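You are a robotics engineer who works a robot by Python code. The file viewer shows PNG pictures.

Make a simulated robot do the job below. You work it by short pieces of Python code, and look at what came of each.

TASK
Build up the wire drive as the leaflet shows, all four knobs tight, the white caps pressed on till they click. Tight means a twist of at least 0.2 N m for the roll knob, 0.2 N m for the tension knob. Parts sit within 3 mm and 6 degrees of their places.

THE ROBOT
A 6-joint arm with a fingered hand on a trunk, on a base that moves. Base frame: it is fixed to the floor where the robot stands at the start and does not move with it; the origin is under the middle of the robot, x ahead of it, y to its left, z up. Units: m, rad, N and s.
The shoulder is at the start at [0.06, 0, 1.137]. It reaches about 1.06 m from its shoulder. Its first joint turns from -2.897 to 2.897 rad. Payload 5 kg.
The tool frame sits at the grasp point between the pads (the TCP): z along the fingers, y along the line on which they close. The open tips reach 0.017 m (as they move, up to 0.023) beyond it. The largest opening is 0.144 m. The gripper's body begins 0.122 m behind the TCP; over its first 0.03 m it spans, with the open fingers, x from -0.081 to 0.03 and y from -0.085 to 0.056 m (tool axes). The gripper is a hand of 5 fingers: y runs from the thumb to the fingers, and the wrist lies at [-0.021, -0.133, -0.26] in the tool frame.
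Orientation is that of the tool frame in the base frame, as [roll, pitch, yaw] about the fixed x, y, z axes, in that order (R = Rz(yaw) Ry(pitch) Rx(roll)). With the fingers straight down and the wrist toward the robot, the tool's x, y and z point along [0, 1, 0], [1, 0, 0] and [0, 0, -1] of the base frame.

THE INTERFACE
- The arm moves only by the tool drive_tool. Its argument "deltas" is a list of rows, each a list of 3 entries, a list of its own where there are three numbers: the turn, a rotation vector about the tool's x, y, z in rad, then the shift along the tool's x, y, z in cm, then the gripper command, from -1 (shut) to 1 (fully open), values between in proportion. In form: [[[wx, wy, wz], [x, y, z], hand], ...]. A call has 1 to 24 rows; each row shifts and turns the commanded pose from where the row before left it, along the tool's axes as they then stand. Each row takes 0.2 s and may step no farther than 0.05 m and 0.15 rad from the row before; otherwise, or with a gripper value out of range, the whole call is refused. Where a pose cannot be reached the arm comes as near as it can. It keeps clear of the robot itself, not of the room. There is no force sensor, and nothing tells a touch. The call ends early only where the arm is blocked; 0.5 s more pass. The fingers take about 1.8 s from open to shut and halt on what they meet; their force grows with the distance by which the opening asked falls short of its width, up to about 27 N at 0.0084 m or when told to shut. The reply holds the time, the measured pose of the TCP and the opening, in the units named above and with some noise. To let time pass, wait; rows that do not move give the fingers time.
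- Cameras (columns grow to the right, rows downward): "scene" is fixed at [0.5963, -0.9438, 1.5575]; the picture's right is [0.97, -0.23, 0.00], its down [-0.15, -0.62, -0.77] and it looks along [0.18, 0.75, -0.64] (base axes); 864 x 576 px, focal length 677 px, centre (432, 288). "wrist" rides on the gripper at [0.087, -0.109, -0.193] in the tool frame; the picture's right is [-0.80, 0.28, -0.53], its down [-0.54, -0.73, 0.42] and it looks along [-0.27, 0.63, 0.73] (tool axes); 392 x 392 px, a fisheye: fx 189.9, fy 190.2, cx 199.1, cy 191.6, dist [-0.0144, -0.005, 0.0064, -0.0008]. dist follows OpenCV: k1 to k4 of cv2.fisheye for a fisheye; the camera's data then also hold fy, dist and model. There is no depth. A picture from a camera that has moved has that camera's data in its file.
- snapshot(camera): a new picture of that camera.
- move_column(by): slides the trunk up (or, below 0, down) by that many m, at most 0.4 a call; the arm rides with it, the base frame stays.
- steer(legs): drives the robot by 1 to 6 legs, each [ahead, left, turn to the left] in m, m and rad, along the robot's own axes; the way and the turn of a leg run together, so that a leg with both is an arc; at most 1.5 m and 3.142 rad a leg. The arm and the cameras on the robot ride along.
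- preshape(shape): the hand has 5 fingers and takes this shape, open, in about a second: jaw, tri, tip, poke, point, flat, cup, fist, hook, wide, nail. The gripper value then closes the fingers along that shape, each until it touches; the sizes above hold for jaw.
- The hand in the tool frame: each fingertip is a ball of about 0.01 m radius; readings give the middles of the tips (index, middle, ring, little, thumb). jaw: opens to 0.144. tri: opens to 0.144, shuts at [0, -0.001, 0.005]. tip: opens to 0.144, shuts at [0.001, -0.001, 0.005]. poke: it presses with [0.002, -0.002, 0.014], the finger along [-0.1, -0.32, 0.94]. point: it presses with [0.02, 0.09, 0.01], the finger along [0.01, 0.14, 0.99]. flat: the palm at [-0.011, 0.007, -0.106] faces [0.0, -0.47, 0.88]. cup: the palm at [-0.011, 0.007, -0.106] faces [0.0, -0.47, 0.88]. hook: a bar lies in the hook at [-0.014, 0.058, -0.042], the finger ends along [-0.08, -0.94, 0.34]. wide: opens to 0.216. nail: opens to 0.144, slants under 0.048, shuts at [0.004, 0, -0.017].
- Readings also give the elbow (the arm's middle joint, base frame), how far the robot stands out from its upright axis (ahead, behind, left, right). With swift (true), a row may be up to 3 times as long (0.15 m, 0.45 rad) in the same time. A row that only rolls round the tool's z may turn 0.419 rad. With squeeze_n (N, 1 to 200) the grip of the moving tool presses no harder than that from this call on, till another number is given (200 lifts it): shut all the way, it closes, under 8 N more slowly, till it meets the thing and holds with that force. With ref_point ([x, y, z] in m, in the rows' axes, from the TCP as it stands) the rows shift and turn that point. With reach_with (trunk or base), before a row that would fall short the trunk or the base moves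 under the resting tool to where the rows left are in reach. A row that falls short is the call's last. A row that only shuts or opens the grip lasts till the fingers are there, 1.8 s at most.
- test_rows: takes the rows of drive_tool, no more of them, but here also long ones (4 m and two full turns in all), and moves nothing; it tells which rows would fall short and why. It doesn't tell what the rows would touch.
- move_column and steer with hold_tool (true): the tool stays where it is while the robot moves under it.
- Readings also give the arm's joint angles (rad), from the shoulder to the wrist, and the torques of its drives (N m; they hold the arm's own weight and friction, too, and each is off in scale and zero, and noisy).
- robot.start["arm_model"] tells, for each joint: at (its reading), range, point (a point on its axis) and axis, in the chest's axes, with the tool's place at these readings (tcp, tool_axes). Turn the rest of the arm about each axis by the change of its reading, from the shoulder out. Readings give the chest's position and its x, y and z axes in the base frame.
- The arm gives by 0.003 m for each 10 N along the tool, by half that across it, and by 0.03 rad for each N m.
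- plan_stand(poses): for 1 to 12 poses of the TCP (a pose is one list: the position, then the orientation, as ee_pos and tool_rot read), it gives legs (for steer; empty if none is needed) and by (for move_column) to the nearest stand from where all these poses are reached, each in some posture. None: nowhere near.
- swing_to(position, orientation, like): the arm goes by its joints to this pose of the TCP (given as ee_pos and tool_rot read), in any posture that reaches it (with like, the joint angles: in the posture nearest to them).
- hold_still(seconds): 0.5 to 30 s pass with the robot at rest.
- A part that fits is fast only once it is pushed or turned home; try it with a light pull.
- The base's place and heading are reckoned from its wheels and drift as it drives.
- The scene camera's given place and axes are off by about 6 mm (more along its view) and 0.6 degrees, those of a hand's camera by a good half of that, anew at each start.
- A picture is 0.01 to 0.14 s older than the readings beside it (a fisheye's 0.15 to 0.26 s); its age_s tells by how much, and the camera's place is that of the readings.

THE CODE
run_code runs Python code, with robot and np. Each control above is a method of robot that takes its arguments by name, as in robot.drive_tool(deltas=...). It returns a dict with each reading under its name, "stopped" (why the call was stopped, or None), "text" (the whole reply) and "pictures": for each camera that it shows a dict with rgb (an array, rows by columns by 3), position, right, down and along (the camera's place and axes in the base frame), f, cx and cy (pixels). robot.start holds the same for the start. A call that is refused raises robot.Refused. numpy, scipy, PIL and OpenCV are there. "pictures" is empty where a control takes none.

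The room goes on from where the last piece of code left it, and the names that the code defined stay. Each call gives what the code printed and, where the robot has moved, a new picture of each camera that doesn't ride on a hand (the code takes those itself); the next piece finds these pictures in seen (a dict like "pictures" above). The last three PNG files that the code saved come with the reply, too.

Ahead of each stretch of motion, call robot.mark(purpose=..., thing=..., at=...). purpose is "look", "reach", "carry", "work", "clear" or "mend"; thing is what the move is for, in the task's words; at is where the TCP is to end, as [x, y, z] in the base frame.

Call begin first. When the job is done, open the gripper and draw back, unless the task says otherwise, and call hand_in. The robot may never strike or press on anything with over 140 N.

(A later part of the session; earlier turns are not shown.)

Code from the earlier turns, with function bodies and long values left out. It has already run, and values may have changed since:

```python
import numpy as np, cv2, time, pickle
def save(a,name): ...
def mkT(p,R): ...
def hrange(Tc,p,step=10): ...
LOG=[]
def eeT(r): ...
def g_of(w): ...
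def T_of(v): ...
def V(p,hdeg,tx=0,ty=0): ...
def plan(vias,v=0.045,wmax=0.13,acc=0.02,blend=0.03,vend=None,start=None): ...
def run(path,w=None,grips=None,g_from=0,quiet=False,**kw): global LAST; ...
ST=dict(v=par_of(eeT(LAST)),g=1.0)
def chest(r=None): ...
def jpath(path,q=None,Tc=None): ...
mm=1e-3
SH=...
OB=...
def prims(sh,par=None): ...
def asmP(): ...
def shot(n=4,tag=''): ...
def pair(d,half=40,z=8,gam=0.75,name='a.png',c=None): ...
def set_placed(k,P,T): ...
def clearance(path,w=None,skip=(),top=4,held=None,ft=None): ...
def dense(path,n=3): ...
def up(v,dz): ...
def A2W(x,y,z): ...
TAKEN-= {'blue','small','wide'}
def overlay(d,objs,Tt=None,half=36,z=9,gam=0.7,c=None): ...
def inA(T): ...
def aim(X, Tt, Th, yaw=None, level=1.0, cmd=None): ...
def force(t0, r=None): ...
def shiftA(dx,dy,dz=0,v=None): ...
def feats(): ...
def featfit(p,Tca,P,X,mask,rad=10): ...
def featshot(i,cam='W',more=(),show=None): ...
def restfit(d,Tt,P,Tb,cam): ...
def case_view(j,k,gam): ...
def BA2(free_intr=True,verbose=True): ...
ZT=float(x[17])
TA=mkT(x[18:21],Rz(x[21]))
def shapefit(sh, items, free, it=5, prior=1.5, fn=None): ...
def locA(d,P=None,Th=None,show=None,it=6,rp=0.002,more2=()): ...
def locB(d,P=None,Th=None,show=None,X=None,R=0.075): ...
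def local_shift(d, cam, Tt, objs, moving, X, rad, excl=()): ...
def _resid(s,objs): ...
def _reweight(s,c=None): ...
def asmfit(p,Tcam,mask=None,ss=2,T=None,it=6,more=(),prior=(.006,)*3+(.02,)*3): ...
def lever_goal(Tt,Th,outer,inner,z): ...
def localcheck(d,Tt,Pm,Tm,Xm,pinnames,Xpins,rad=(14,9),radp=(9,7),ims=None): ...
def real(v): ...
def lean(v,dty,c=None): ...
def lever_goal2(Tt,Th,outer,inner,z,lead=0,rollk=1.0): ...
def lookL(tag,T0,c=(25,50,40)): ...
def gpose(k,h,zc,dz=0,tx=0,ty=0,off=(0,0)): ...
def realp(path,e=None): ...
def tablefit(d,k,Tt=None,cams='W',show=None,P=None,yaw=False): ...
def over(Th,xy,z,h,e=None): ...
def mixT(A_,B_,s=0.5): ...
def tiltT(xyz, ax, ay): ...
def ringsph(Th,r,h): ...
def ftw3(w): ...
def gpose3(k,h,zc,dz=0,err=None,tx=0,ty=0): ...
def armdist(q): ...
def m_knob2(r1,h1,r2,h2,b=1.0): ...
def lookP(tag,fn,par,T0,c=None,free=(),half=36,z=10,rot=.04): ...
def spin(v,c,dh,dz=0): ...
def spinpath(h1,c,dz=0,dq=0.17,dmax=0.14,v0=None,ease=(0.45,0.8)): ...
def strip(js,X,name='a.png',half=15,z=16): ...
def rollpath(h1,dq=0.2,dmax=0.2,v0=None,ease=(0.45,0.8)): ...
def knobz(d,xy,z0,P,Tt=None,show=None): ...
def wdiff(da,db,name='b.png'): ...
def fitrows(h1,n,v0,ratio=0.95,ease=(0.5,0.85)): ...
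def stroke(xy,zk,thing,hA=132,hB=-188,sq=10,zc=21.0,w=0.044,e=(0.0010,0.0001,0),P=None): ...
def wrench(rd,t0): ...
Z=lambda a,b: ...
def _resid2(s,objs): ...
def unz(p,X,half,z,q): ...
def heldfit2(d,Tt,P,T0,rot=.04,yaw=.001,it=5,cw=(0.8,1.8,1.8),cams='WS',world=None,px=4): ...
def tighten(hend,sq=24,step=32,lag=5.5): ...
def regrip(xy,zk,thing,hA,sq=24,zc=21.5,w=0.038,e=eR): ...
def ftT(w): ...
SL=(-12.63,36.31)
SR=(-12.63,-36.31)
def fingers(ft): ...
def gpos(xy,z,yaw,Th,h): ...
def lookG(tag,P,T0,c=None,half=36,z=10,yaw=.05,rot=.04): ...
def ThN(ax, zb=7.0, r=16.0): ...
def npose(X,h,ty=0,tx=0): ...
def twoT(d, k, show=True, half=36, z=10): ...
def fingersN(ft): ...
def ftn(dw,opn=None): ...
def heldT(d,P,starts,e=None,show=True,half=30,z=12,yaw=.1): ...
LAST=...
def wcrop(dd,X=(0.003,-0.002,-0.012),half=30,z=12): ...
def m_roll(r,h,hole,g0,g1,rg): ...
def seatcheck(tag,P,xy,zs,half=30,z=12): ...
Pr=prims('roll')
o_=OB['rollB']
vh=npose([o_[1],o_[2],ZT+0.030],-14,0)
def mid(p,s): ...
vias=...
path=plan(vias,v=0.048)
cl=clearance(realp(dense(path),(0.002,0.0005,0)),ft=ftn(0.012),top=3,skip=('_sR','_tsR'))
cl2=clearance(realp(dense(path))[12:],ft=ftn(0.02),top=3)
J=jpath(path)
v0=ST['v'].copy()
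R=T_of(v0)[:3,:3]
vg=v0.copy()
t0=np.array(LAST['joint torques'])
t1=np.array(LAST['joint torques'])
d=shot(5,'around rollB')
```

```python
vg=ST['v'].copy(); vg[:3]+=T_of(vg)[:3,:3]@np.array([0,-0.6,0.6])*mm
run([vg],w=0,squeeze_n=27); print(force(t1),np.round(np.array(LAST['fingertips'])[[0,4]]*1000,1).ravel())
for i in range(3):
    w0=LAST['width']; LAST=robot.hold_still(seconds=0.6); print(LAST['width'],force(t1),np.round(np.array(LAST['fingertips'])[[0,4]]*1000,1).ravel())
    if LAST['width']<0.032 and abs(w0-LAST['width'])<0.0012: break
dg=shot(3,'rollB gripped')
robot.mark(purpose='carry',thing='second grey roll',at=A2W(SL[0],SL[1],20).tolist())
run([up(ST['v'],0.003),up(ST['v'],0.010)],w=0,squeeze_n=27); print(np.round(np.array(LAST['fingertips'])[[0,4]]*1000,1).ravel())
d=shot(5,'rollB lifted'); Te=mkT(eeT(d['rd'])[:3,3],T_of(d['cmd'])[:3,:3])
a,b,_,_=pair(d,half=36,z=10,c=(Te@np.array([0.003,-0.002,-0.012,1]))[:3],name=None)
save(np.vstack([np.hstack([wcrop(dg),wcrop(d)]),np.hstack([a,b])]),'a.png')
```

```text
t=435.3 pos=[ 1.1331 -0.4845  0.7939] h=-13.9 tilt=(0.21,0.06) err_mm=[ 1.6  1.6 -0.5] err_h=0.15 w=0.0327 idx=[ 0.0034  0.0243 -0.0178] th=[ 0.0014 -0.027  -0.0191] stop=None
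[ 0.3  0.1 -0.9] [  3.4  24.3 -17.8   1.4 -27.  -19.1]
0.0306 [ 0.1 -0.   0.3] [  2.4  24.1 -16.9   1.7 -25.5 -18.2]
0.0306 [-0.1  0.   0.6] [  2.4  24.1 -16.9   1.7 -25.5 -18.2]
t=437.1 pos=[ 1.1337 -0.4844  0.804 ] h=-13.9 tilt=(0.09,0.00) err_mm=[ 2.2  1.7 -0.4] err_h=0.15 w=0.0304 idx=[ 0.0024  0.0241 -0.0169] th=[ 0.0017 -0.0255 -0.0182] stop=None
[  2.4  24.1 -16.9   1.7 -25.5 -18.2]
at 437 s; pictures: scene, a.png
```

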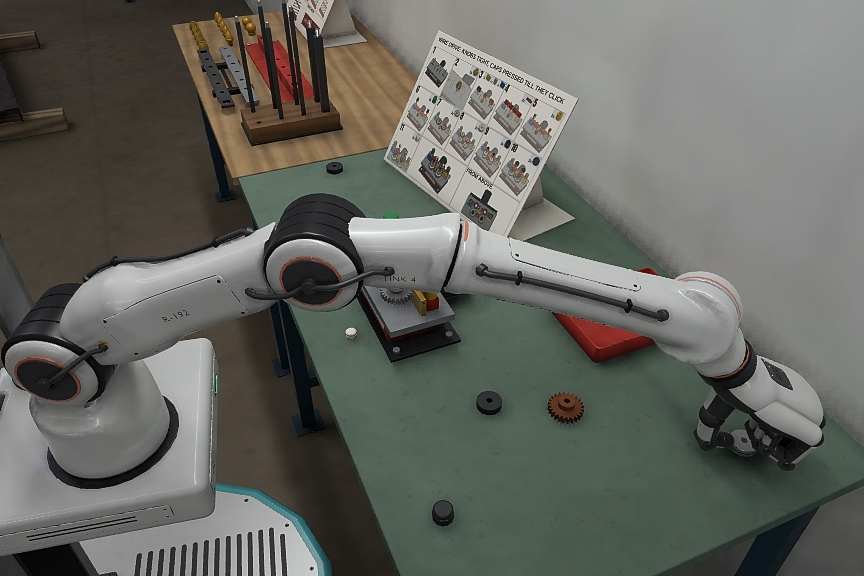

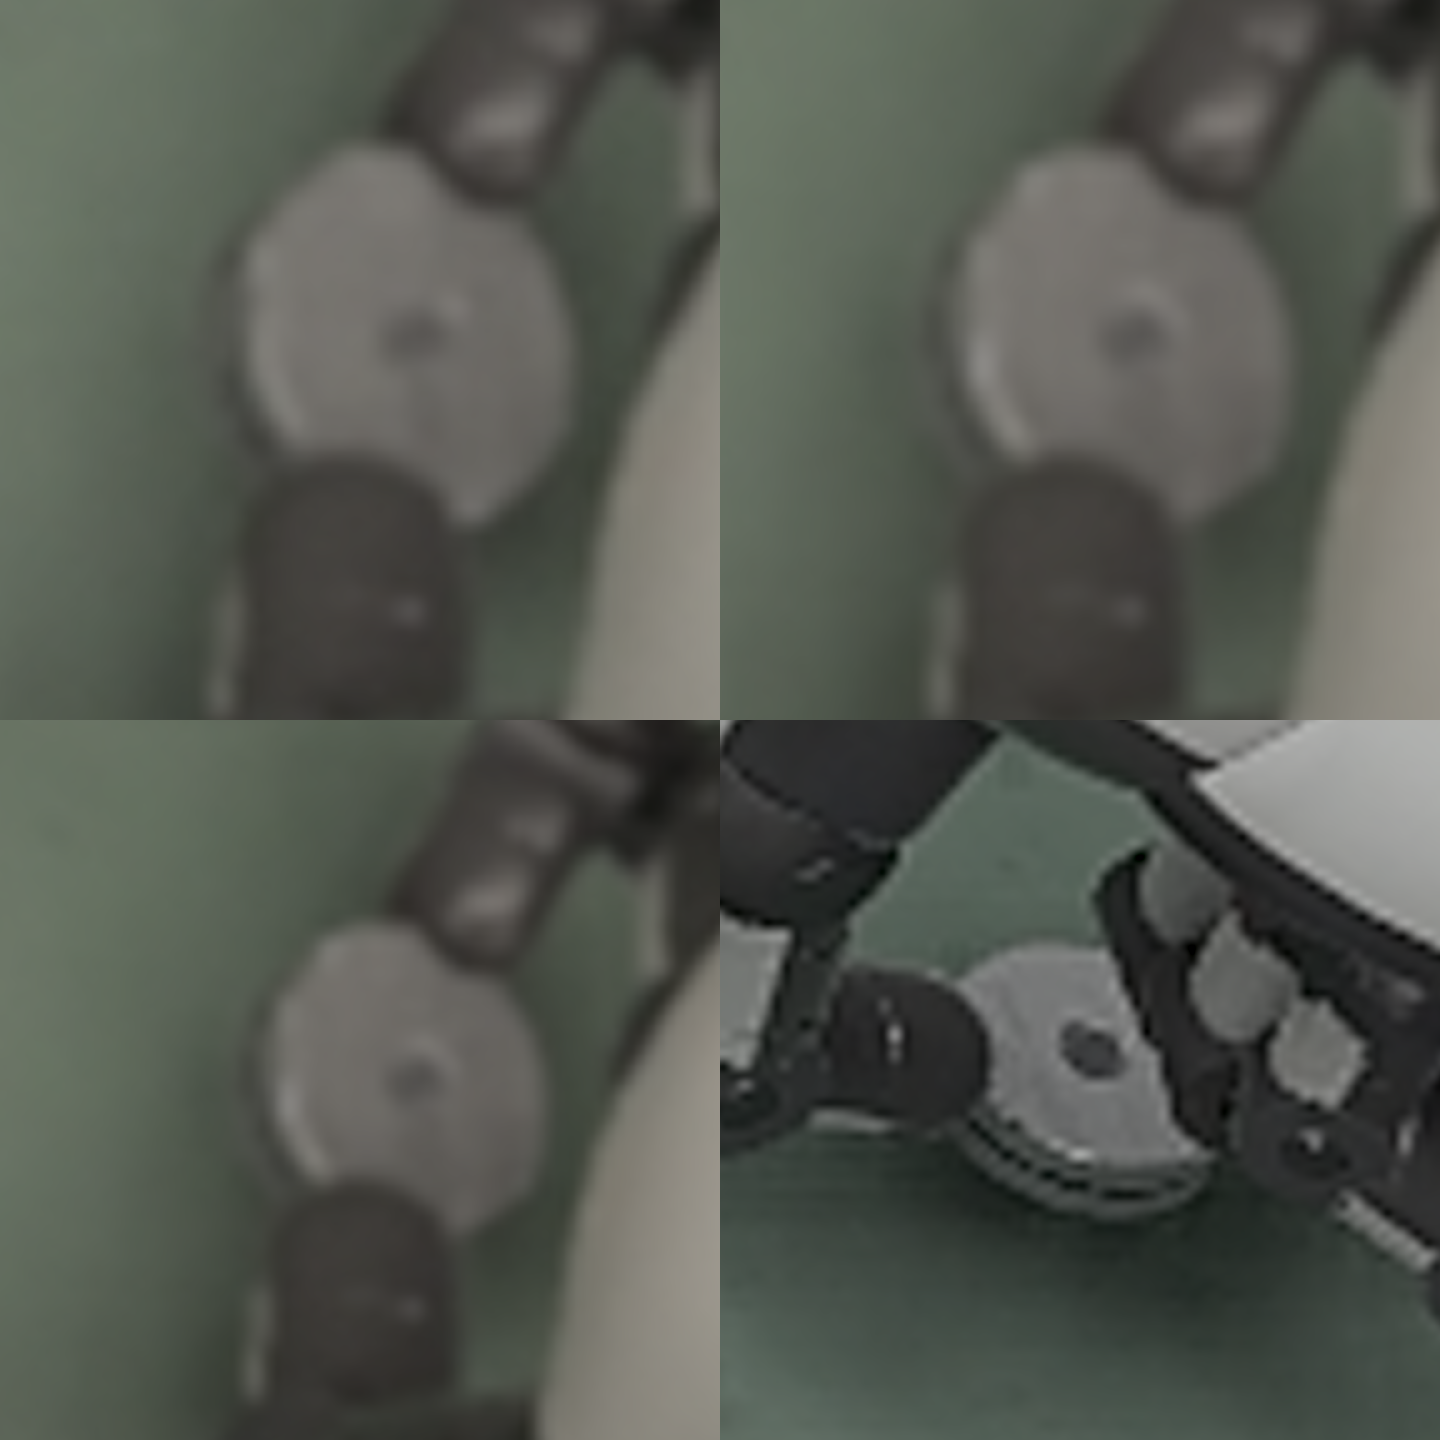

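```python
TAKEN.add('rollB'); ftN=np.array(LAST['fingertips'])
Th=tiltT((4.8,-0.8,-8.2),-2.5,1.0)
v0=ST['v'].copy()
ve=gpos(SL,43.5,30,Th,30); ve[:3]-=np.array([0.0012,0.0003,-0.0006])
def mid(p,s): 
    o=v0+(ve-v0)*s; o[:3]=p; return o
vias=[mid(v0[:3]+[-0.025,0.012,0.05],0.05),mid([0.93,-0.345,0.935],0.5),mid(A2W(-12,-85,76),0.9),mid(A2W(-16,10,56),1),ve]
path=plan(vias,v=0.044,acc=0.014); J=jpath(path)
print(len(path),J[:,7].min(),np.round(np.abs(np.diff(J[:,:7],axis=0)).max(0),2)); cl=clearance(realp(dense(path))[3:],ft=ftN,held=ringsph(Th,18.4,12),top=5); print(cl)
if min(c[1] for c in cl)>3:
    robot.mark(purpose='carry',thing='second grey roll',at=ve[:3].tolist())
    run(path,w=0,squeeze_n=27); print(np.round(np.array(LAST['fingertips'])[[0,4]]*1000,1).ravel())
    d,Tt,Th1=lookG('rollB over shaft',Pr,Th,yaw=.001,rot=.07,half=30,z=12)
```

```text
18 1.0 [0.12 0.13 0.   0.18 0.07 0.06 0.15]
[('_levLlpin', 9.5, 'F_i0', 51), ('gknobLk2', 10.4, 'F_i1', 51), ('gknobLk3', 11.2, 'F_i1', 51), ('_tsL', 11.2, 'held', 49), ('gknobLk1', 12.8, 'F_i1', 51)]
t=441.7 pos=[ 0.7179 -0.0689  0.9079] h=29.7 tilt=(-1.01,-2.41) err_mm=[ 2.2 -1.2 -0.9] err_h=-0.23 w=0.0300 idx=[ 0.0024  0.0241 -0.0169] th=[ 0.0041 -0.026  -0.018 ] stop=None
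[  2.4  24.1 -16.9   4.1 -26.  -18. ]
vs cmd (mm,mrad): vis [ 0.8  0.4 -1.  -1.2  3.9  3.3] ee [ 2.2 -1.2 -0.9 -4.  -0.1  1.6] cam [ 0.   1.  -0.7 -1.7 -1.6  2.3]
inner shift [ 0.13 -0.06] tool moves by [-0.12  0.02 -0.08] n 2696
tool xyz [ 4.16  0.4  -8.26] tilt(axis in tool x,y) [-1.4 -1.7] yaw -0.1 dz -0.36 e 2.94
asm xyz [-11.75  36.34  43.11] tilt [-2.64  0.07] yaw 19.89
at 442 s; pictures: scene, b.png
```

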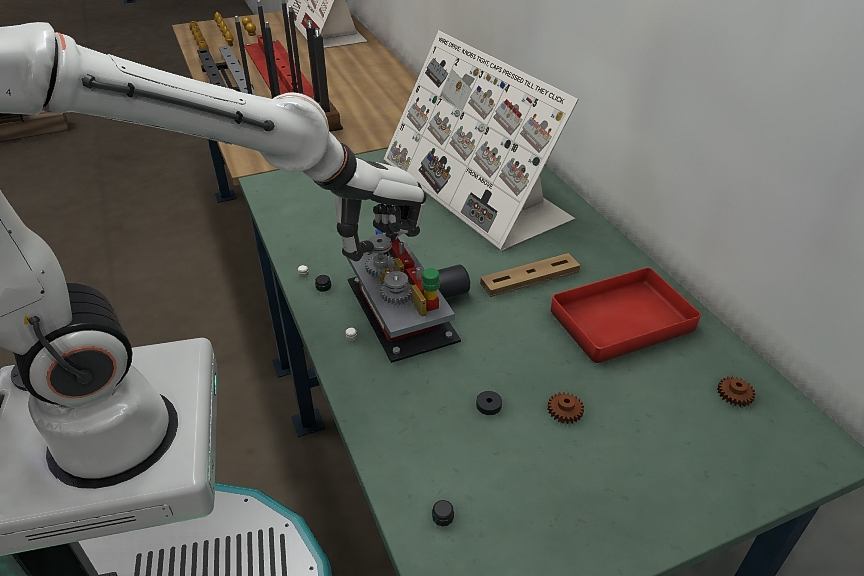

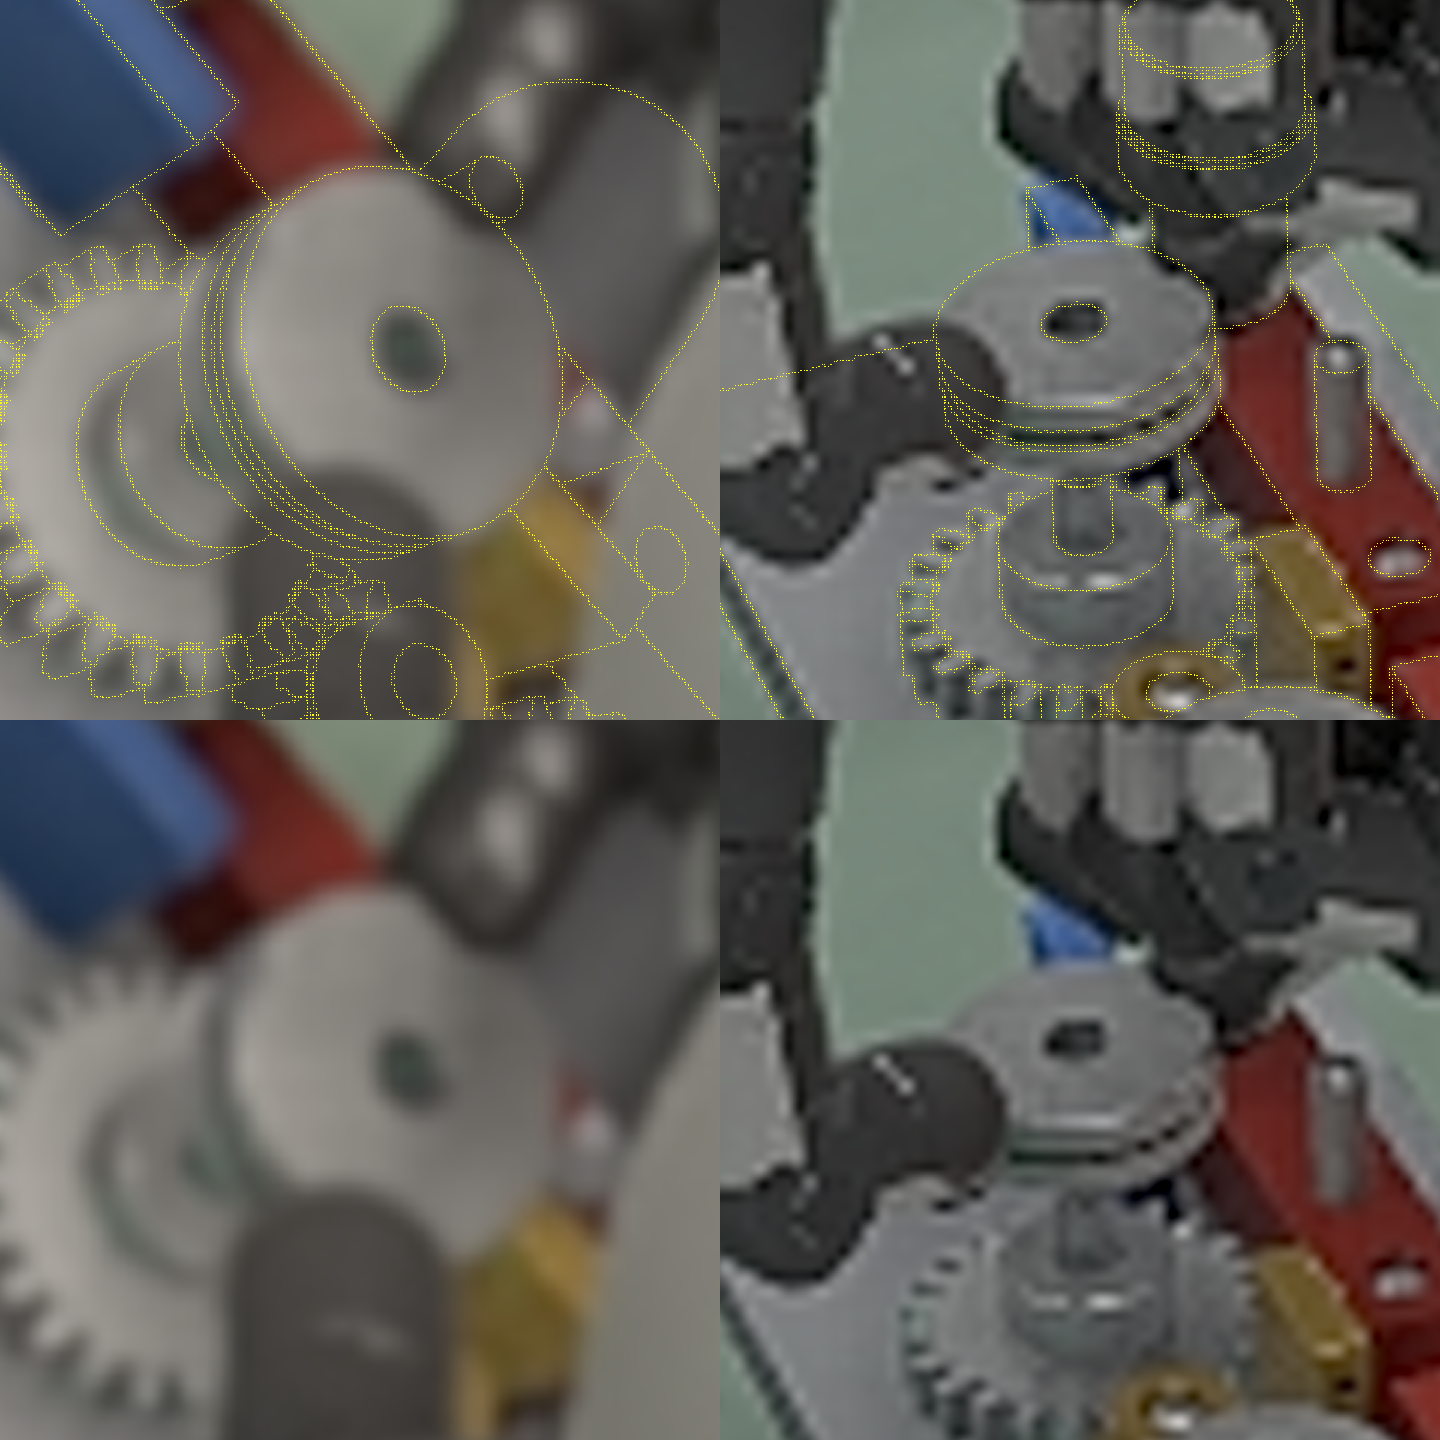

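```python
Th=mixT(Th,Th1,0.8)
v1=aim(A2W(SL[0],SL[1],41.6),Tt,Th,yaw=30.0)
print(np.round((v1-ST['v'])[:3]*1000,2),np.round(np.degrees((v1-ST['v'])[3:]),2))
print(clearance([up(v1,-0.0145)],ft=ftn(0.012),top=3,skip=('_sL','_tsL')))
run([v1],w=0,squeeze_n=27); t1=np.array(LAST['joint torques'])
d,Tt,Th1=lookG('rollB at shaft',Pr,Th,yaw=.001,half=30,z=12)
Th=mixT(Th,Th1,0.6); B=np.linalg.inv(TA)@Tt@Th; dx,dy=np.array(SL)-B[:2,3]*1000; print(dx,dy)
if np.hypot(dx,dy)<1.0:
    v1=shiftA(dx,dy,-2.3); run([v1,up(v1,-0.004)],w=0,squeeze_n=27); F=force(t1); print(F)
    d,Tt,Th1=lookG('rollB on thread',Pr,Th,yaw=.001,half=30,z=12)
```

```text
[-0.83 -0.21 -1.52] [0.15 1.92 0.73]
[('_levLlpin', -0.5, 'F_i0', 0), ('gknobLk1', 8.6, 'F_i1', 0), ('levLlev', 9.2, 'F_i0', 0)]
t=442.4 pos=[ 0.7162 -0.0675  0.9076] h=30.3 tilt=(1.07,-1.60) err_mm=[1.4 0.4 0.3] err_h=0.14 w=0.0300 idx=[ 0.0024  0.0241 -0.0169] th=[ 0.0041 -0.026  -0.018 ] stop=None
vs cmd (mm,mrad): vis [ 1.8 -0.4 -0.9  3.2  2.6  0.7] ee [1.4 0.4 0.3 2.4 2.5 2.9] cam [ 1.2 -0.9  1.2  2.1  1.1  1.4]
inner shift [ 0.1  -0.14] tool moves by [-0.14 -0.07 -0.08] n 2737
tool xyz [ 4.84 -0.75 -9.25] tilt(axis in tool x,y) [-2.3  0.1] yaw -0.0 dz -0.20 e 2.99
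asm xyz [-12.88  35.45  42.74] tilt [ 1.3 -0.1] yaw 20.21
-0.1659462477745013 0.9592050570154385
t=443.1 pos=[ 0.7166 -0.0659  0.9005] h=30.3 tilt=(1.07,-1.72) err_mm=[ 2.1  1.1 -0.5] err_h=0.14 w=0.0300 idx=[ 0.0024  0.0241 -0.0169] th=[ 0.0041 -0.026  -0.018 ] stop=None
[-0.5 -0.3  0.4]
vs cmd (mm,mrad): vis [ 1.5 -0.3  0.8  3.2  3.2 -0. ] ee [ 2.1  1.1 -0.5  2.4  2.5  0.9] cam [-0.3  0.4 -0.   2.9  2.1  0.8]
inner shift [-0.01  0.  ] tool moves by [ 0.01 -0.    0.  ] n 2671
tool xyz [ 4.7  -0.54 -8.22] tilt(axis in tool x,y) [-1.2 -0. ] yaw -0.0 dz 0.61 e 3.24
asm xyz [-12.87  36.5   37.17] tilt [0.8 0.9] yaw 20.20
at 443 s; pictures: scene, b.png
```

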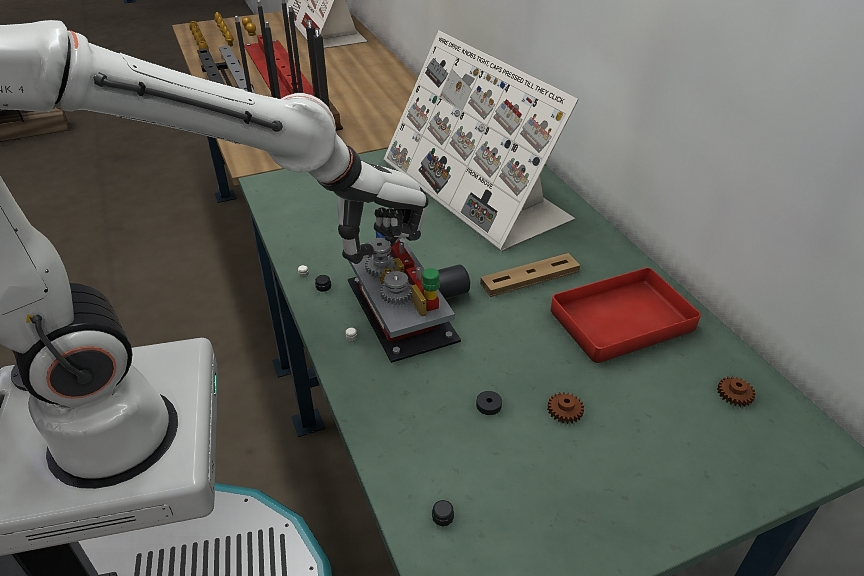

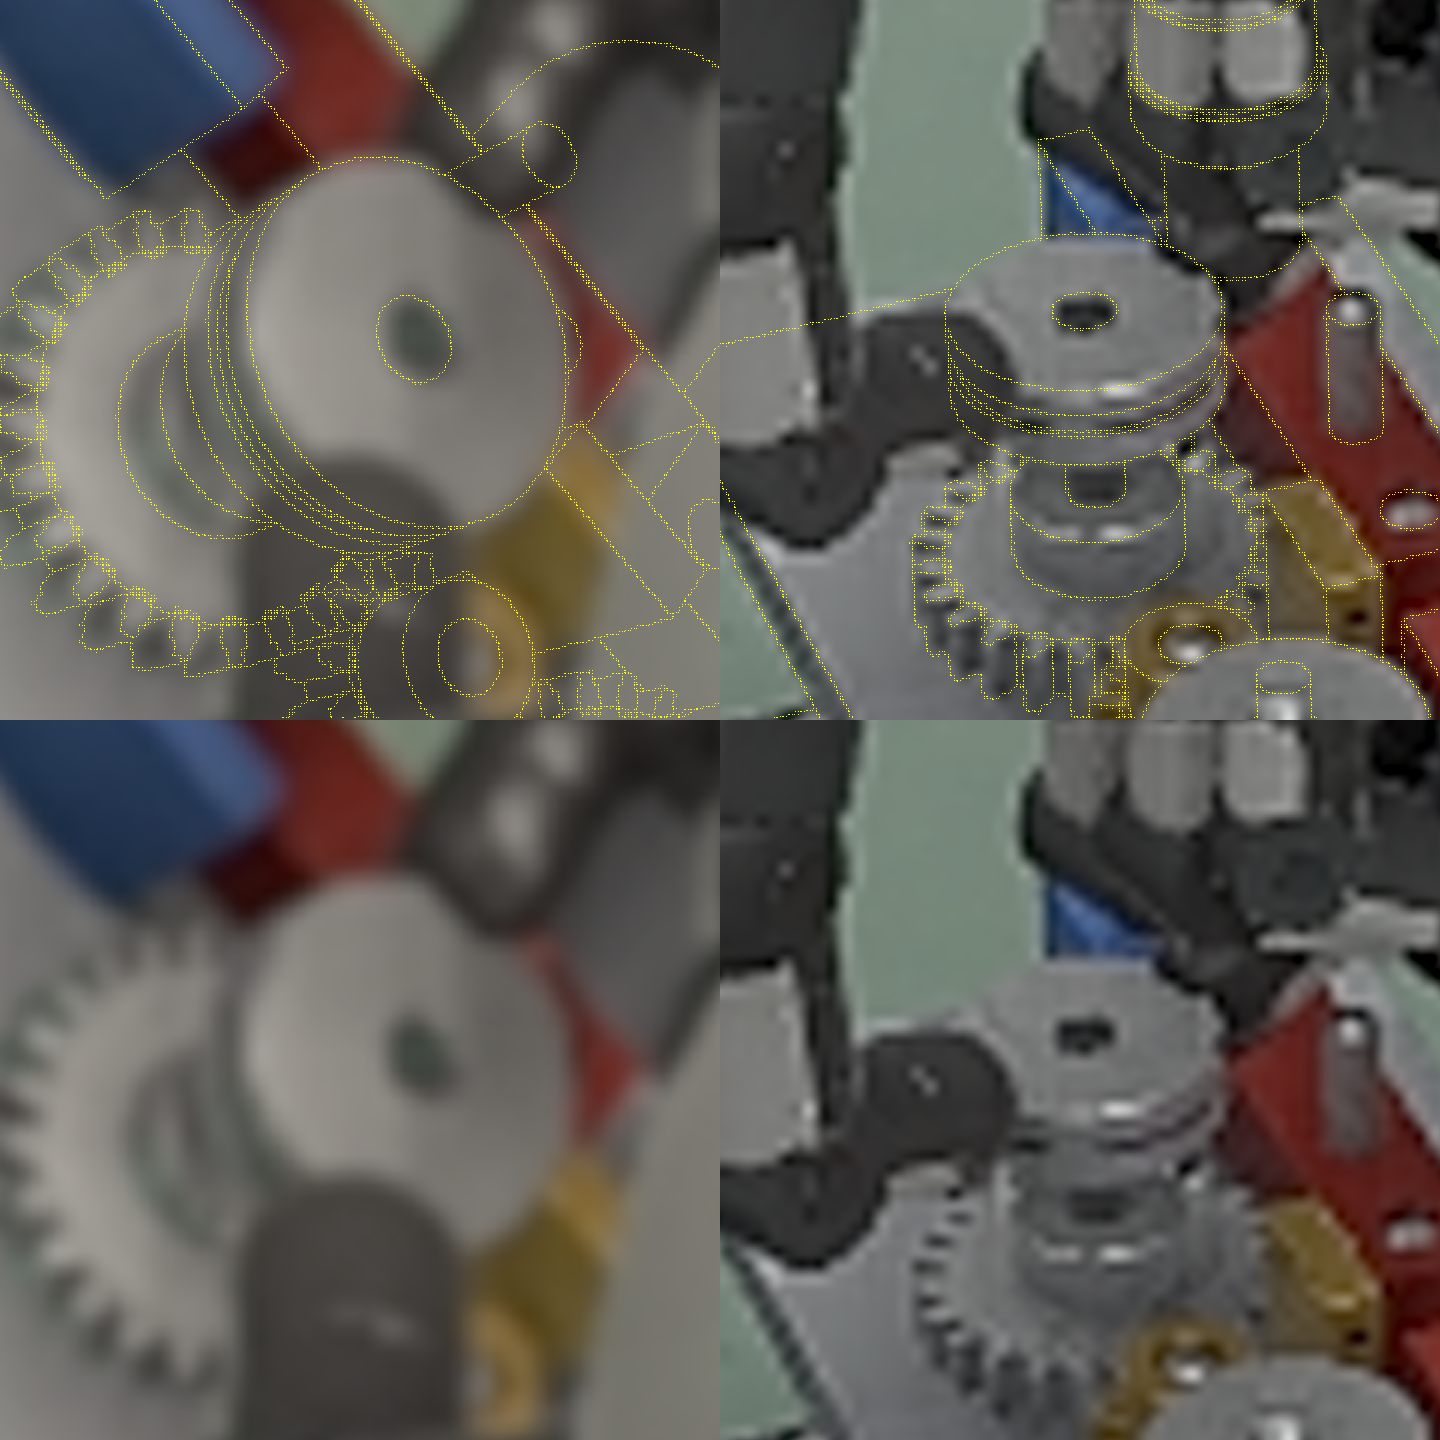

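```python
Th=mixT(Th,Th1,0.6); B=np.linalg.inv(TA)@Tt@Th; dx,dy=np.array(SL)-B[:2,3]*1000; print(dx,dy,B[2,3])
v1=spin(shiftA(dx,dy,32.3-B[2,3]*1000),Th[:3,3],3.5)
run([v1,up(v1,-0.002),up(v1,-0.0045)],w=0,squeeze_n=27); print(force(t1))
d,Tt,Th1=lookG('rollB past shoulder',Pr,Th,yaw=.001,half=30,z=12)
```

```text
0.17007916411349555 -0.19215214247065404 0.037415826171042936
t=444.1 pos=[ 0.7165 -0.0654  0.8917] h=33.9 tilt=(1.12,-1.78) err_mm=[1.5 1.6 0.3] err_h=0.25 w=0.0300 idx=[ 0.0024  0.0241 -0.0169] th=[ 0.0041 -0.026  -0.018 ] stop=None
[-0.4 -1.5 -0.4]
vs cmd (mm,mrad): vis [ 2.1 -0.1 -0.1  5.   3.4 -0.3] ee [ 1.5  1.6  0.3  4.3  3.5 -0.1] cam [ 0.1  1.2  0.2  6.2  1.3 -1.1]
inner shift [-0.01 -0.18] tool moves by [-0.07 -0.16 -0.03] n 2726
tool xyz [ 5.   -0.35 -8.87] tilt(axis in tool x,y) [-3.1 -1.3] yaw -0.1 dz 0.26 e 3.18
asm xyz [-12.15  36.68  27.31] tilt [ 0.43 -1.31] yaw 23.79
at 444 s; pictures: scene, b.png
```

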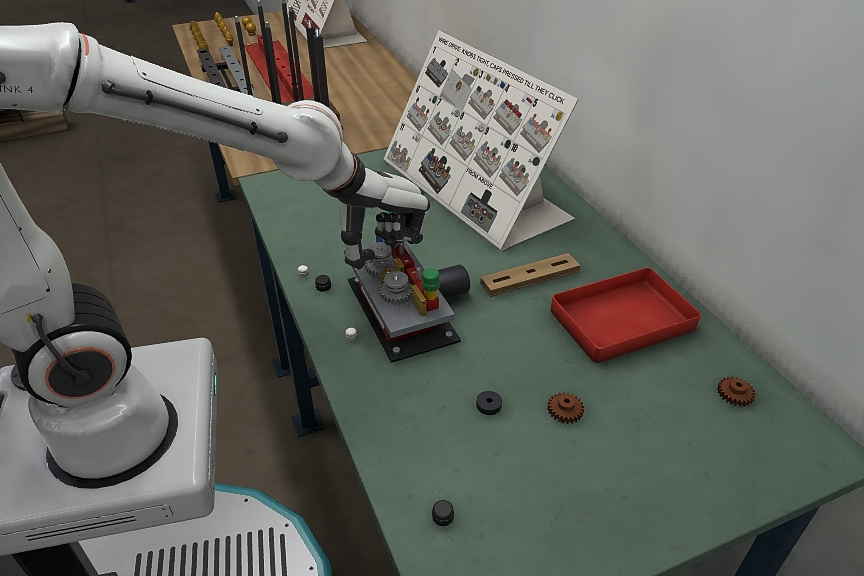

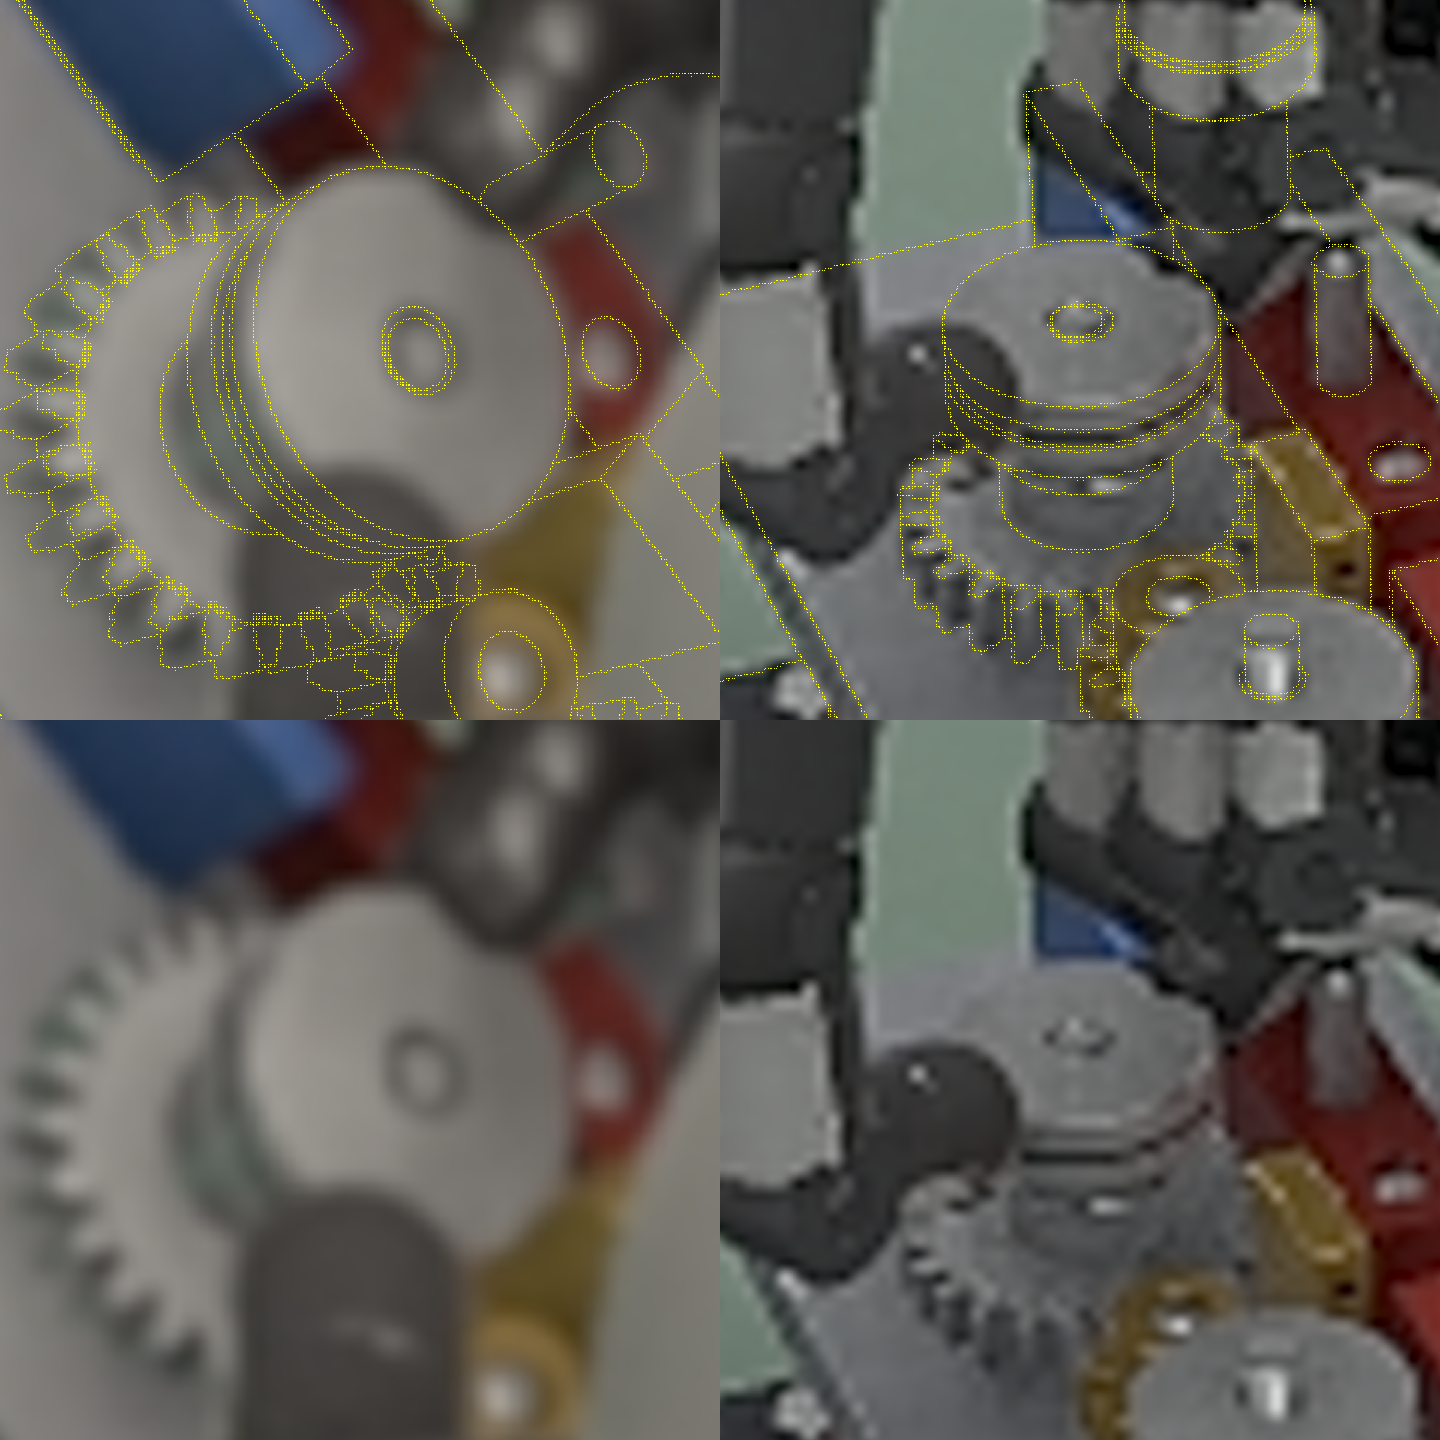

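```python
run([shiftA(-0.2,-0.1,-3.8)],w=0,squeeze_n=27); print(force(t1))
robot.mark(purpose='clear',thing='second grey roll',at=up(ST['v'],0.04)[:3].tolist())
run([ST['v'].copy(),up(ST['v'],0.0015)],w=0.041,squeeze_n=27)
d=seatcheck('rollB released',Pr,SL,(19.6,23))
```

```text
t=444.6 pos=[ 0.7157 -0.0667  0.8874] h=33.9 tilt=(1.01,-1.72) err_mm=[ 0.9  0.4 -0.2] err_h=0.25 w=0.0298 idx=[ 0.0041  0.0248 -0.0164] th=[ 0.0041 -0.026  -0.018 ] stop=None
[ 0.  -0.5  0. ]
t=446.3 pos=[ 0.7147 -0.068   0.889 ] h=33.8 tilt=(1.24,-1.89) err_mm=[-0.1 -0.9 -0.1] err_h=0.13 w=0.0402 idx=[ 0.0031  0.0307 -0.0163] th=[ 0.0036 -0.032  -0.0166] stop=None
vs cmd (mm,mrad): vis [ 1.4 -1.3 -0.8  5.   3.1  0. ] ee [-0.1 -0.9 -0.1  2.3  5.5 -2.1] cam [ 0.3 -1.3 -0.1  3.   2.1 -0.3]
inner shift [-0.06 -0.17] tool moves by [-0.03 -0.18 -0.  ] n 3422
asm xyz [-12.75  36.19  19.61] tilt [-0.71 -0.2 ] yaw -0.00 0.21 3.17
asm xyz [-13.19  35.84  20.43] tilt [0.69 2.68] yaw -0.01 -0.17 3.22
at 446 s; pictures: scene, b.png
```

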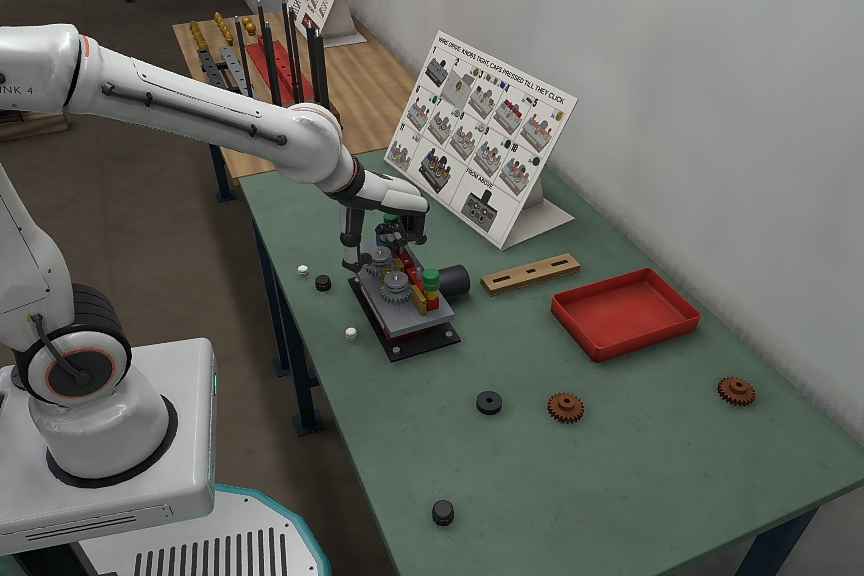

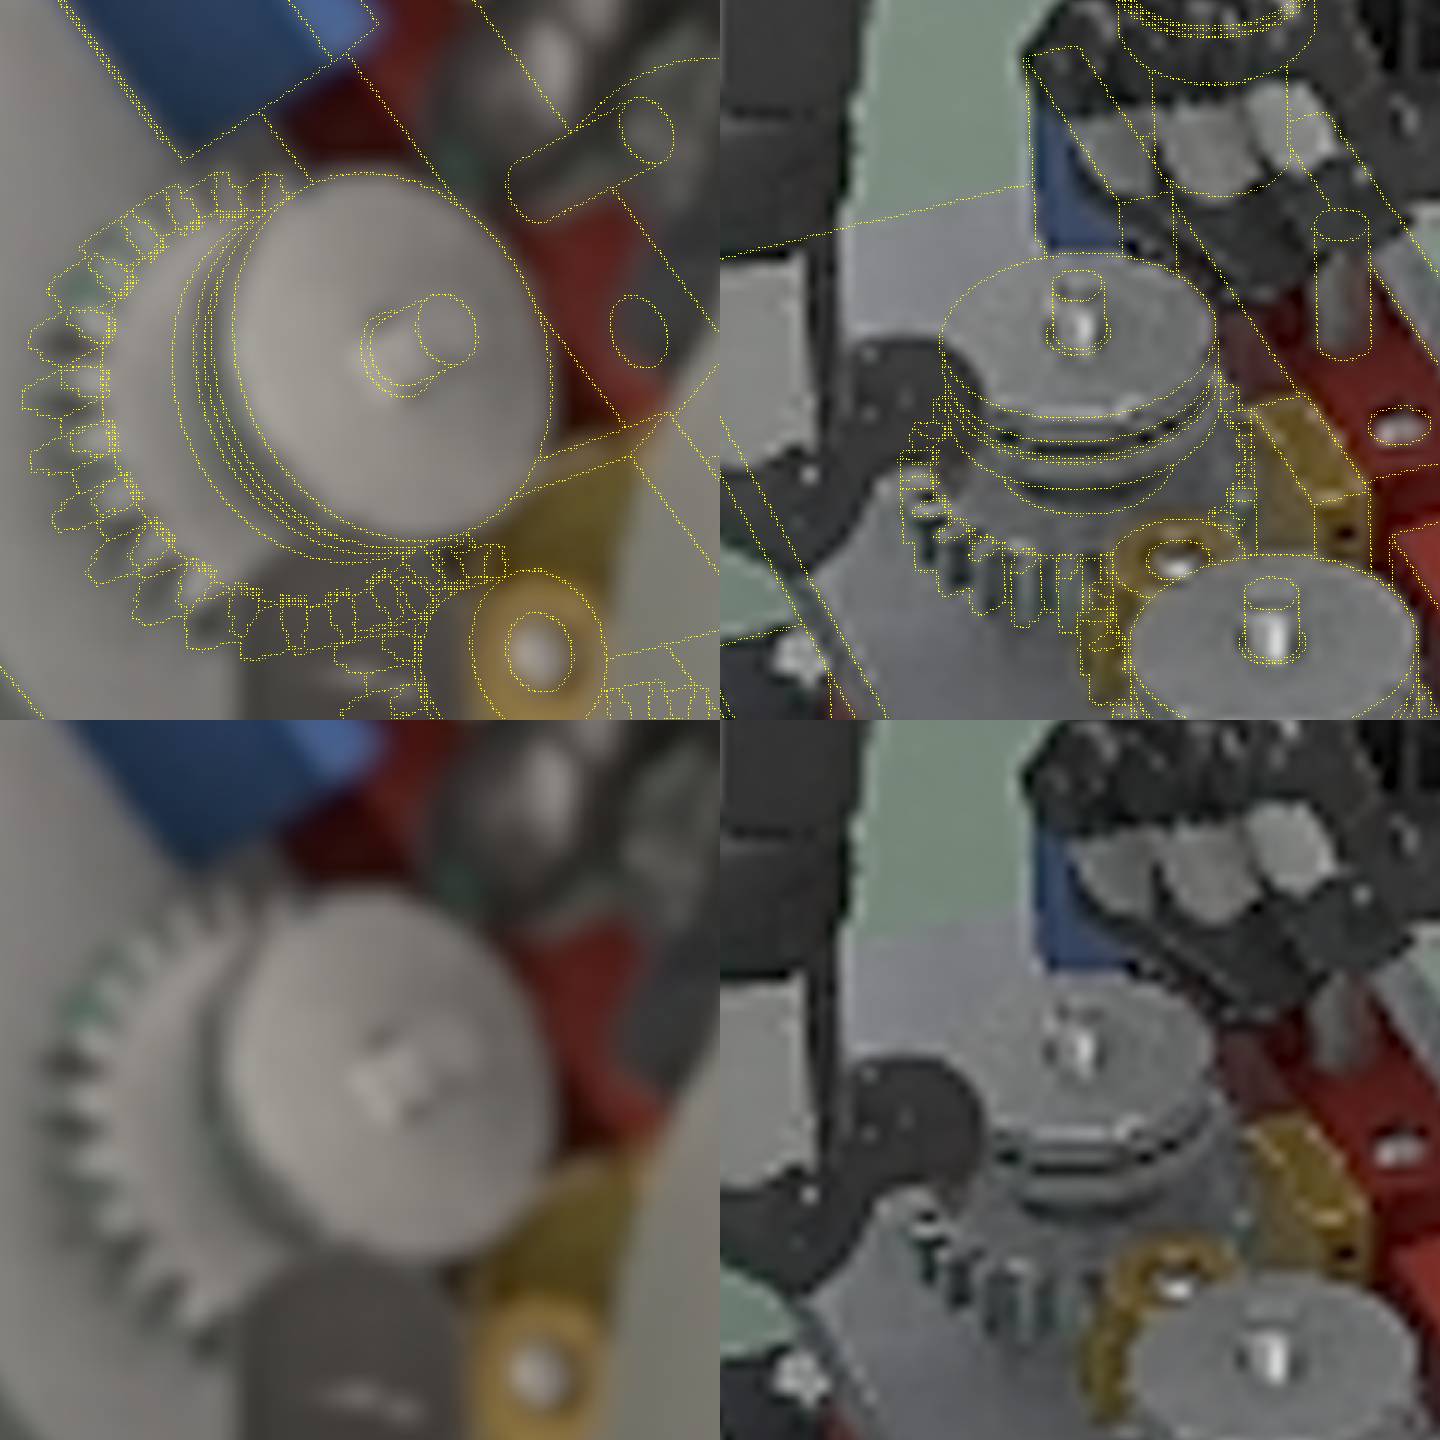

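```python
set_placed('rollL',Pr,mkT([SL[0]*mm,SL[1]*mm,0.0196],np.eye(3)))
ft3=np.array(LOG[100]['rd']['fingertips'])
def ftw3(w):
    ft=ft3.copy(); ft[0]=[0.0122,w/2+0.0095,0.0058]; ft[1]=[-0.012,w/2+0.0095,0.0055]; ft[4]=[0,-w/2-0.0125,0.0037]; return ft
print(np.round(ft3*1000,1)); 
for j in (86,96,109,110,111): print(LOG[j]['rd']['width'],np.round(np.array(LOG[j]['rd']['fingertips'])[[0,1,4]]*1000,1).ravel())
for k in ('bknobL','bknobR'):
    print(k,[(h,clearance([gpose3(k,h,0.013)],ft=ftw3(0.034),top=1,skip=('table',k))[0][:3]) for h in range(-60,101,20)])
for xy in (SL,SR):
    for w,z in ((0.015,48.6),(0.015,50.6),(0.028,50.6),(0.028,58),(0.028,62),(0.028,66)):
        row=[]
        for h in range(135,-196,-15):
            c=clearance([V(A2W(xy[0],xy[1],z),h)],ft=ftw3(w),top=1,skip=('_sR','_tsR','_sL','_tsL'))[0]
            if c[1]<3: row.append('%d:%s%.1f%s'%(h,c[0],c[1],c[2][1:]))
        print(xy[1],w,z,' '.join(row))
```

```text
[[  12.9   14.5    6.2]
 [ -13.7   16.6    5.9]
 [ -36.7   -6.   -92.9]
 [ -53.6   -8.1 -100.1]
 [   1.5  -21.1    4.4]]
0.0457 [ 13.4  32.1   6.  -13.   32.    5.2  -0.1 -33.3   4.1]
0.0438 [ 12.8  31.3   4.7 -12.8  30.7   5.5  -0.4 -32.2   3.9]
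0.0415 [ 11.5  31.4   4.9 -12.5  30.7   6.3   0.  -32.6   5.1]
0.0342 [ 12.3  28.1   6.3 -11.9  28.4   6.    0.4 -28.7   3.9]
0.0095 [ 11.9  12.2   6.9 -11.3  15.5   5.2   0.4 -18.2   2.9]
bknobL [(-60, ('plate', 1.5, 'F_i2')), (-40, ('plate', -10.3, 'F_i2')), (-20, ('plate', -16.0, 'F_i2')), (0, ('plate', -12.6, 'F_m2')), (20, ('plate', -16.1, 'F_m2')), (40, ('plate', -14.6, 'F_c')), (60, ('plate', -12.1, 'F_c')), (80, ('plate', -6.2, 'F_c')), (100, ('plate', -1.8, 'F_c'))]
bknobR [(-60, ('brollR', 148.1, 'F_t2')), (-40, ('brollR', 155.3, 'F_i0')), (-20, ('brollR', 144.8, 'F_i1')), (0, ('brollR', 132.4, 'F_i2')), (20, ('brollR', 122.8, 'F_i2')), (40, ('brollR', 120.3, 'F_i2')), (60, ('brollR', 122.3, 'F_m2')), (80, ('brollR', 122.8, 'F_m2')), (100, ('brollR', 120.0, 'F_c'))]
36.31 0.015 48.6 135:rollLru2.9_tn 120:rollLru2.9_tn 105:rollLru2.9_tn 90:rollLru2.9_tn 75:rollLru2.9_tn 60:rollLru2.9_tn 45:rollLru2.9_tn 30:rollLru2.9_tn 15:rollLru2.9_tn 0:rollLru2.9_tn -15:rollLru2.9_tn -30:rollLru2.9_tn -45:rollLru2.9_tn -60:rollLru2.9_tn -75:rollLru2.9_tn -90:rollLru2.9_tn -105:rollLru2.9_tn -120:gknobLk22.8_t2 -135:rollLru2.9_tn -150:rollLru2.9_tn -165:rollLru2.9_tn -180:rollLru2.9_tn -195:rollLru2.9_tn
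36.31 0.015 50.6 
36.31 0.028 50.6 75:gknobLk22.6_m1 45:gknobLk22.0_i1 30:_levLlpin2.9_mn -15:_levLlpin2.3_in -105:gknobLk31.7_t2 -120:gknobLk3-0.8_t2 -135:gknobLk32.6_t2 -165:_levLlpin2.8_t0
36.31 0.028 58 
36.31 0.028 62 
36.31 0.028 66 
-36.31 0.015 48.6 135:rollRru2.9_tn 120:rollRru2.9_tn 105:rollRru2.9_tn 90:rollRru2.9_tn 75:rollRru2.9_tn 60:rollRru2.9_tn 45:rollRru2.9_tn 30:rollRru2.9_tn 15:rollRru2.9_tn 0:rollRru2.9_tn -15:rollRru2.9_tn -30:rollRru2.9_tn -45:rollRru2.9_tn -60:rollRru2.9_tn -75:rollRru2.9_tn -90:rollRru2.9_tn -105:rollRru2.9_tn -120:rollRru2.9_tn -135:rollRru2.9_tn -150:rollRru2.9_tn -165:rollRru2.9_tn -180:rollRru2.9_tn -195:rollRru2.9_tn
-36.31 0.015 50.6 
-36.31 0.028 50.6 135:gknobRk3-0.5_t2 -15:_levRlpin2.3_in -60:gknobRk21.7_i1 -165:_levRlpin2.8_t0
-36.31 0.028 58 
-36.31 0.028 62 
-36.31 0.028 66
at 446 s; pictures: none, as the robot has not moved
```

```python
print(hrange(chest(),[0.6188,-0.0055,ZT+0.018]))
for h in list(range(-130,-49,10))+list(range(90,151,10)):
    print(h,[(a,b,c) for a,b,c,_ in clearance([gpose3('bknobL',h,0.013),gpose3('bknobL',h,0.013,0.03),gpose3('bknobL',h,0.013,0.06)],ft=ftw3(0.034),top=3,skip=('table','bknobL'))])
print('capR',hrange(chest(),[0.6484,-0.1428,ZT+0.015]),'capL',hrange(chest(),[0.5878,0.0395,ZT+0.015]))
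```

```text
[[-121, 9], [49, 149]]
-130 [('plate', 13.1, 'F_t1'), ('foot', 22.1, 'F_t0'), ('capL', 35.6, 'F_t0')]
-120 [('plate', 19.4, 'F_t1'), ('foot', 26.9, 'F_t0'), ('capL', 30.7, 'F_t0')]
-110 [('plate', 25.6, 'F_t1'), ('capL', 25.7, 'F_t0'), ('foot', 31.7, 'F_t0')]
-100 [('capL', 20.7, 'F_t0'), ('plate', 31.2, 'F_t0'), ('foot', 34.1, 'F_i0')]
-90 [('capL', 15.8, 'F_t1'), ('plate', 25.6, 'F_i2'), ('foot', 29.4, 'F_i0')]
-80 [('capL', 10.7, 'F_t1'), ('plate', 17.0, 'F_i2'), ('foot', 25.1, 'F_i0')]
-70 [('capL', 6.9, 'F_t1'), ('plate', 8.9, 'F_i2'), ('foot', 21.1, 'F_i0')]
-60 [('plate', 1.5, 'F_i2'), ('capL', 4.8, 'F_t1'), ('house', 14.4, 'F_i2')]
-50 [('plate', -4.9, 'F_i2'), ('capL', 4.6, 'F_tn'), ('house', 8.0, 'F_i2')]
90 [('plate', -3.6, 'F_c'), ('capL', 7.6, 'F_i0'), ('house', 24.1, 'F_c')]
100 [('plate', -1.8, 'F_c'), ('capL', 6.8, 'F_in'), ('house', 31.5, 'F_c')]
110 [('plate', 1.0, 'F_c'), ('capL', 7.0, 'F_in'), ('foot', 32.5, 'F_t0')]
120 [('plate', 6.3, 'F_c'), ('capL', 10.3, 'F_in'), ('foot', 27.8, 'F_t0')]
130 [('plate', 5.9, 'F_t3'), ('capL', 9.4, 'F_mn'), ('house', 21.7, 'F_t2')]
140 [('plate', -0.9, 'F_t3'), ('capL', 7.3, 'F_mn'), ('house', 14.7, 'F_t2')]
150 [('plate', -6.2, 'F_t3'), ('capL', 7.9, 'F_m0'), ('house', 8.6, 'F_t2')]
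capR [[-141, -31], [59, 129]] capL [[-113, 157]]
at 446 s; pictures: none, as the robot has not moved
```

```python
v0=ST['v'].copy()
vp=gpose3('bknobL',-85,0.013,dz=0.105,err=(0.0005,0,0))
def mid(p,s): 
    o=v0+(vp-v0)*s; o[:3]=p; return o
vias=[mid(v0[:3]+[-0.003,-0.001,0.028],0.01),mid(v0[:3]+[-0.016,0.0,0.056],0.12),mid([0.655,-0.03,0.945],0.6),vp]
path=plan(vias,v=0.045,wmax=0.148); J=jpath(path)
print(len(path),J[:,7].min(),np.round(np.abs(np.diff(J[:,:7],axis=0)).max(0),2),np.round(J[-1],2))
print(clearance(realp(dense(path),(0.0014,-0.001,0)),ft=ftn(0.012),top=3,skip=('_sL','_tsL')))
print(clearance([vp],ft=ftw3(0.144),top=3))
vh=gpose3('bknobL',-90,0.013,dz=0.03,err=(0.0005,0,0)); p2=plan([vh],v=0.015,start=vp); J2=jpath(p2,J[-1,:7]); print(len(p2),J2[:,7].min(),np.round(J2[-1],2))
for p in path[::2]: print(np.round(p[:3],3),round(np.degrees(p[3])))
```

```text
17 1.0 [0.08 0.06 0.   0.05 0.25 0.13 0.35] [-0.95  0.15  0.    1.85 -1.09  2.03  1.82  1.  ]
[('_levLlpin', 0.7, 'F_i0', 1), ('rollLru', 3.2, 'F_i0', 0), ('rollLrg', 5.3, 'F_i0', 0)]
[('rollLru', 53.5, 'F_i0', 0), ('plate', 54.1, 'F_i0', 0), ('rollLrg', 55.8, 'F_i0', 0)]
6 1.0 [-0.93  0.26  0.    1.9  -0.95  1.84  2.03  1.  ]
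[ 0.713 -0.068  0.903] 33
[ 0.699 -0.066  0.942] 19
[ 0.686 -0.056  0.945] 3
[ 0.674 -0.046  0.945] -13
[ 0.662 -0.036  0.945] -29
[ 0.649 -0.026  0.942] -45
[ 0.637 -0.017  0.936] -61
[ 0.625 -0.009  0.93 ] -77
[ 0.619 -0.005  0.927] -85
at 446 s; pictures: none, as the robot has not moved
```

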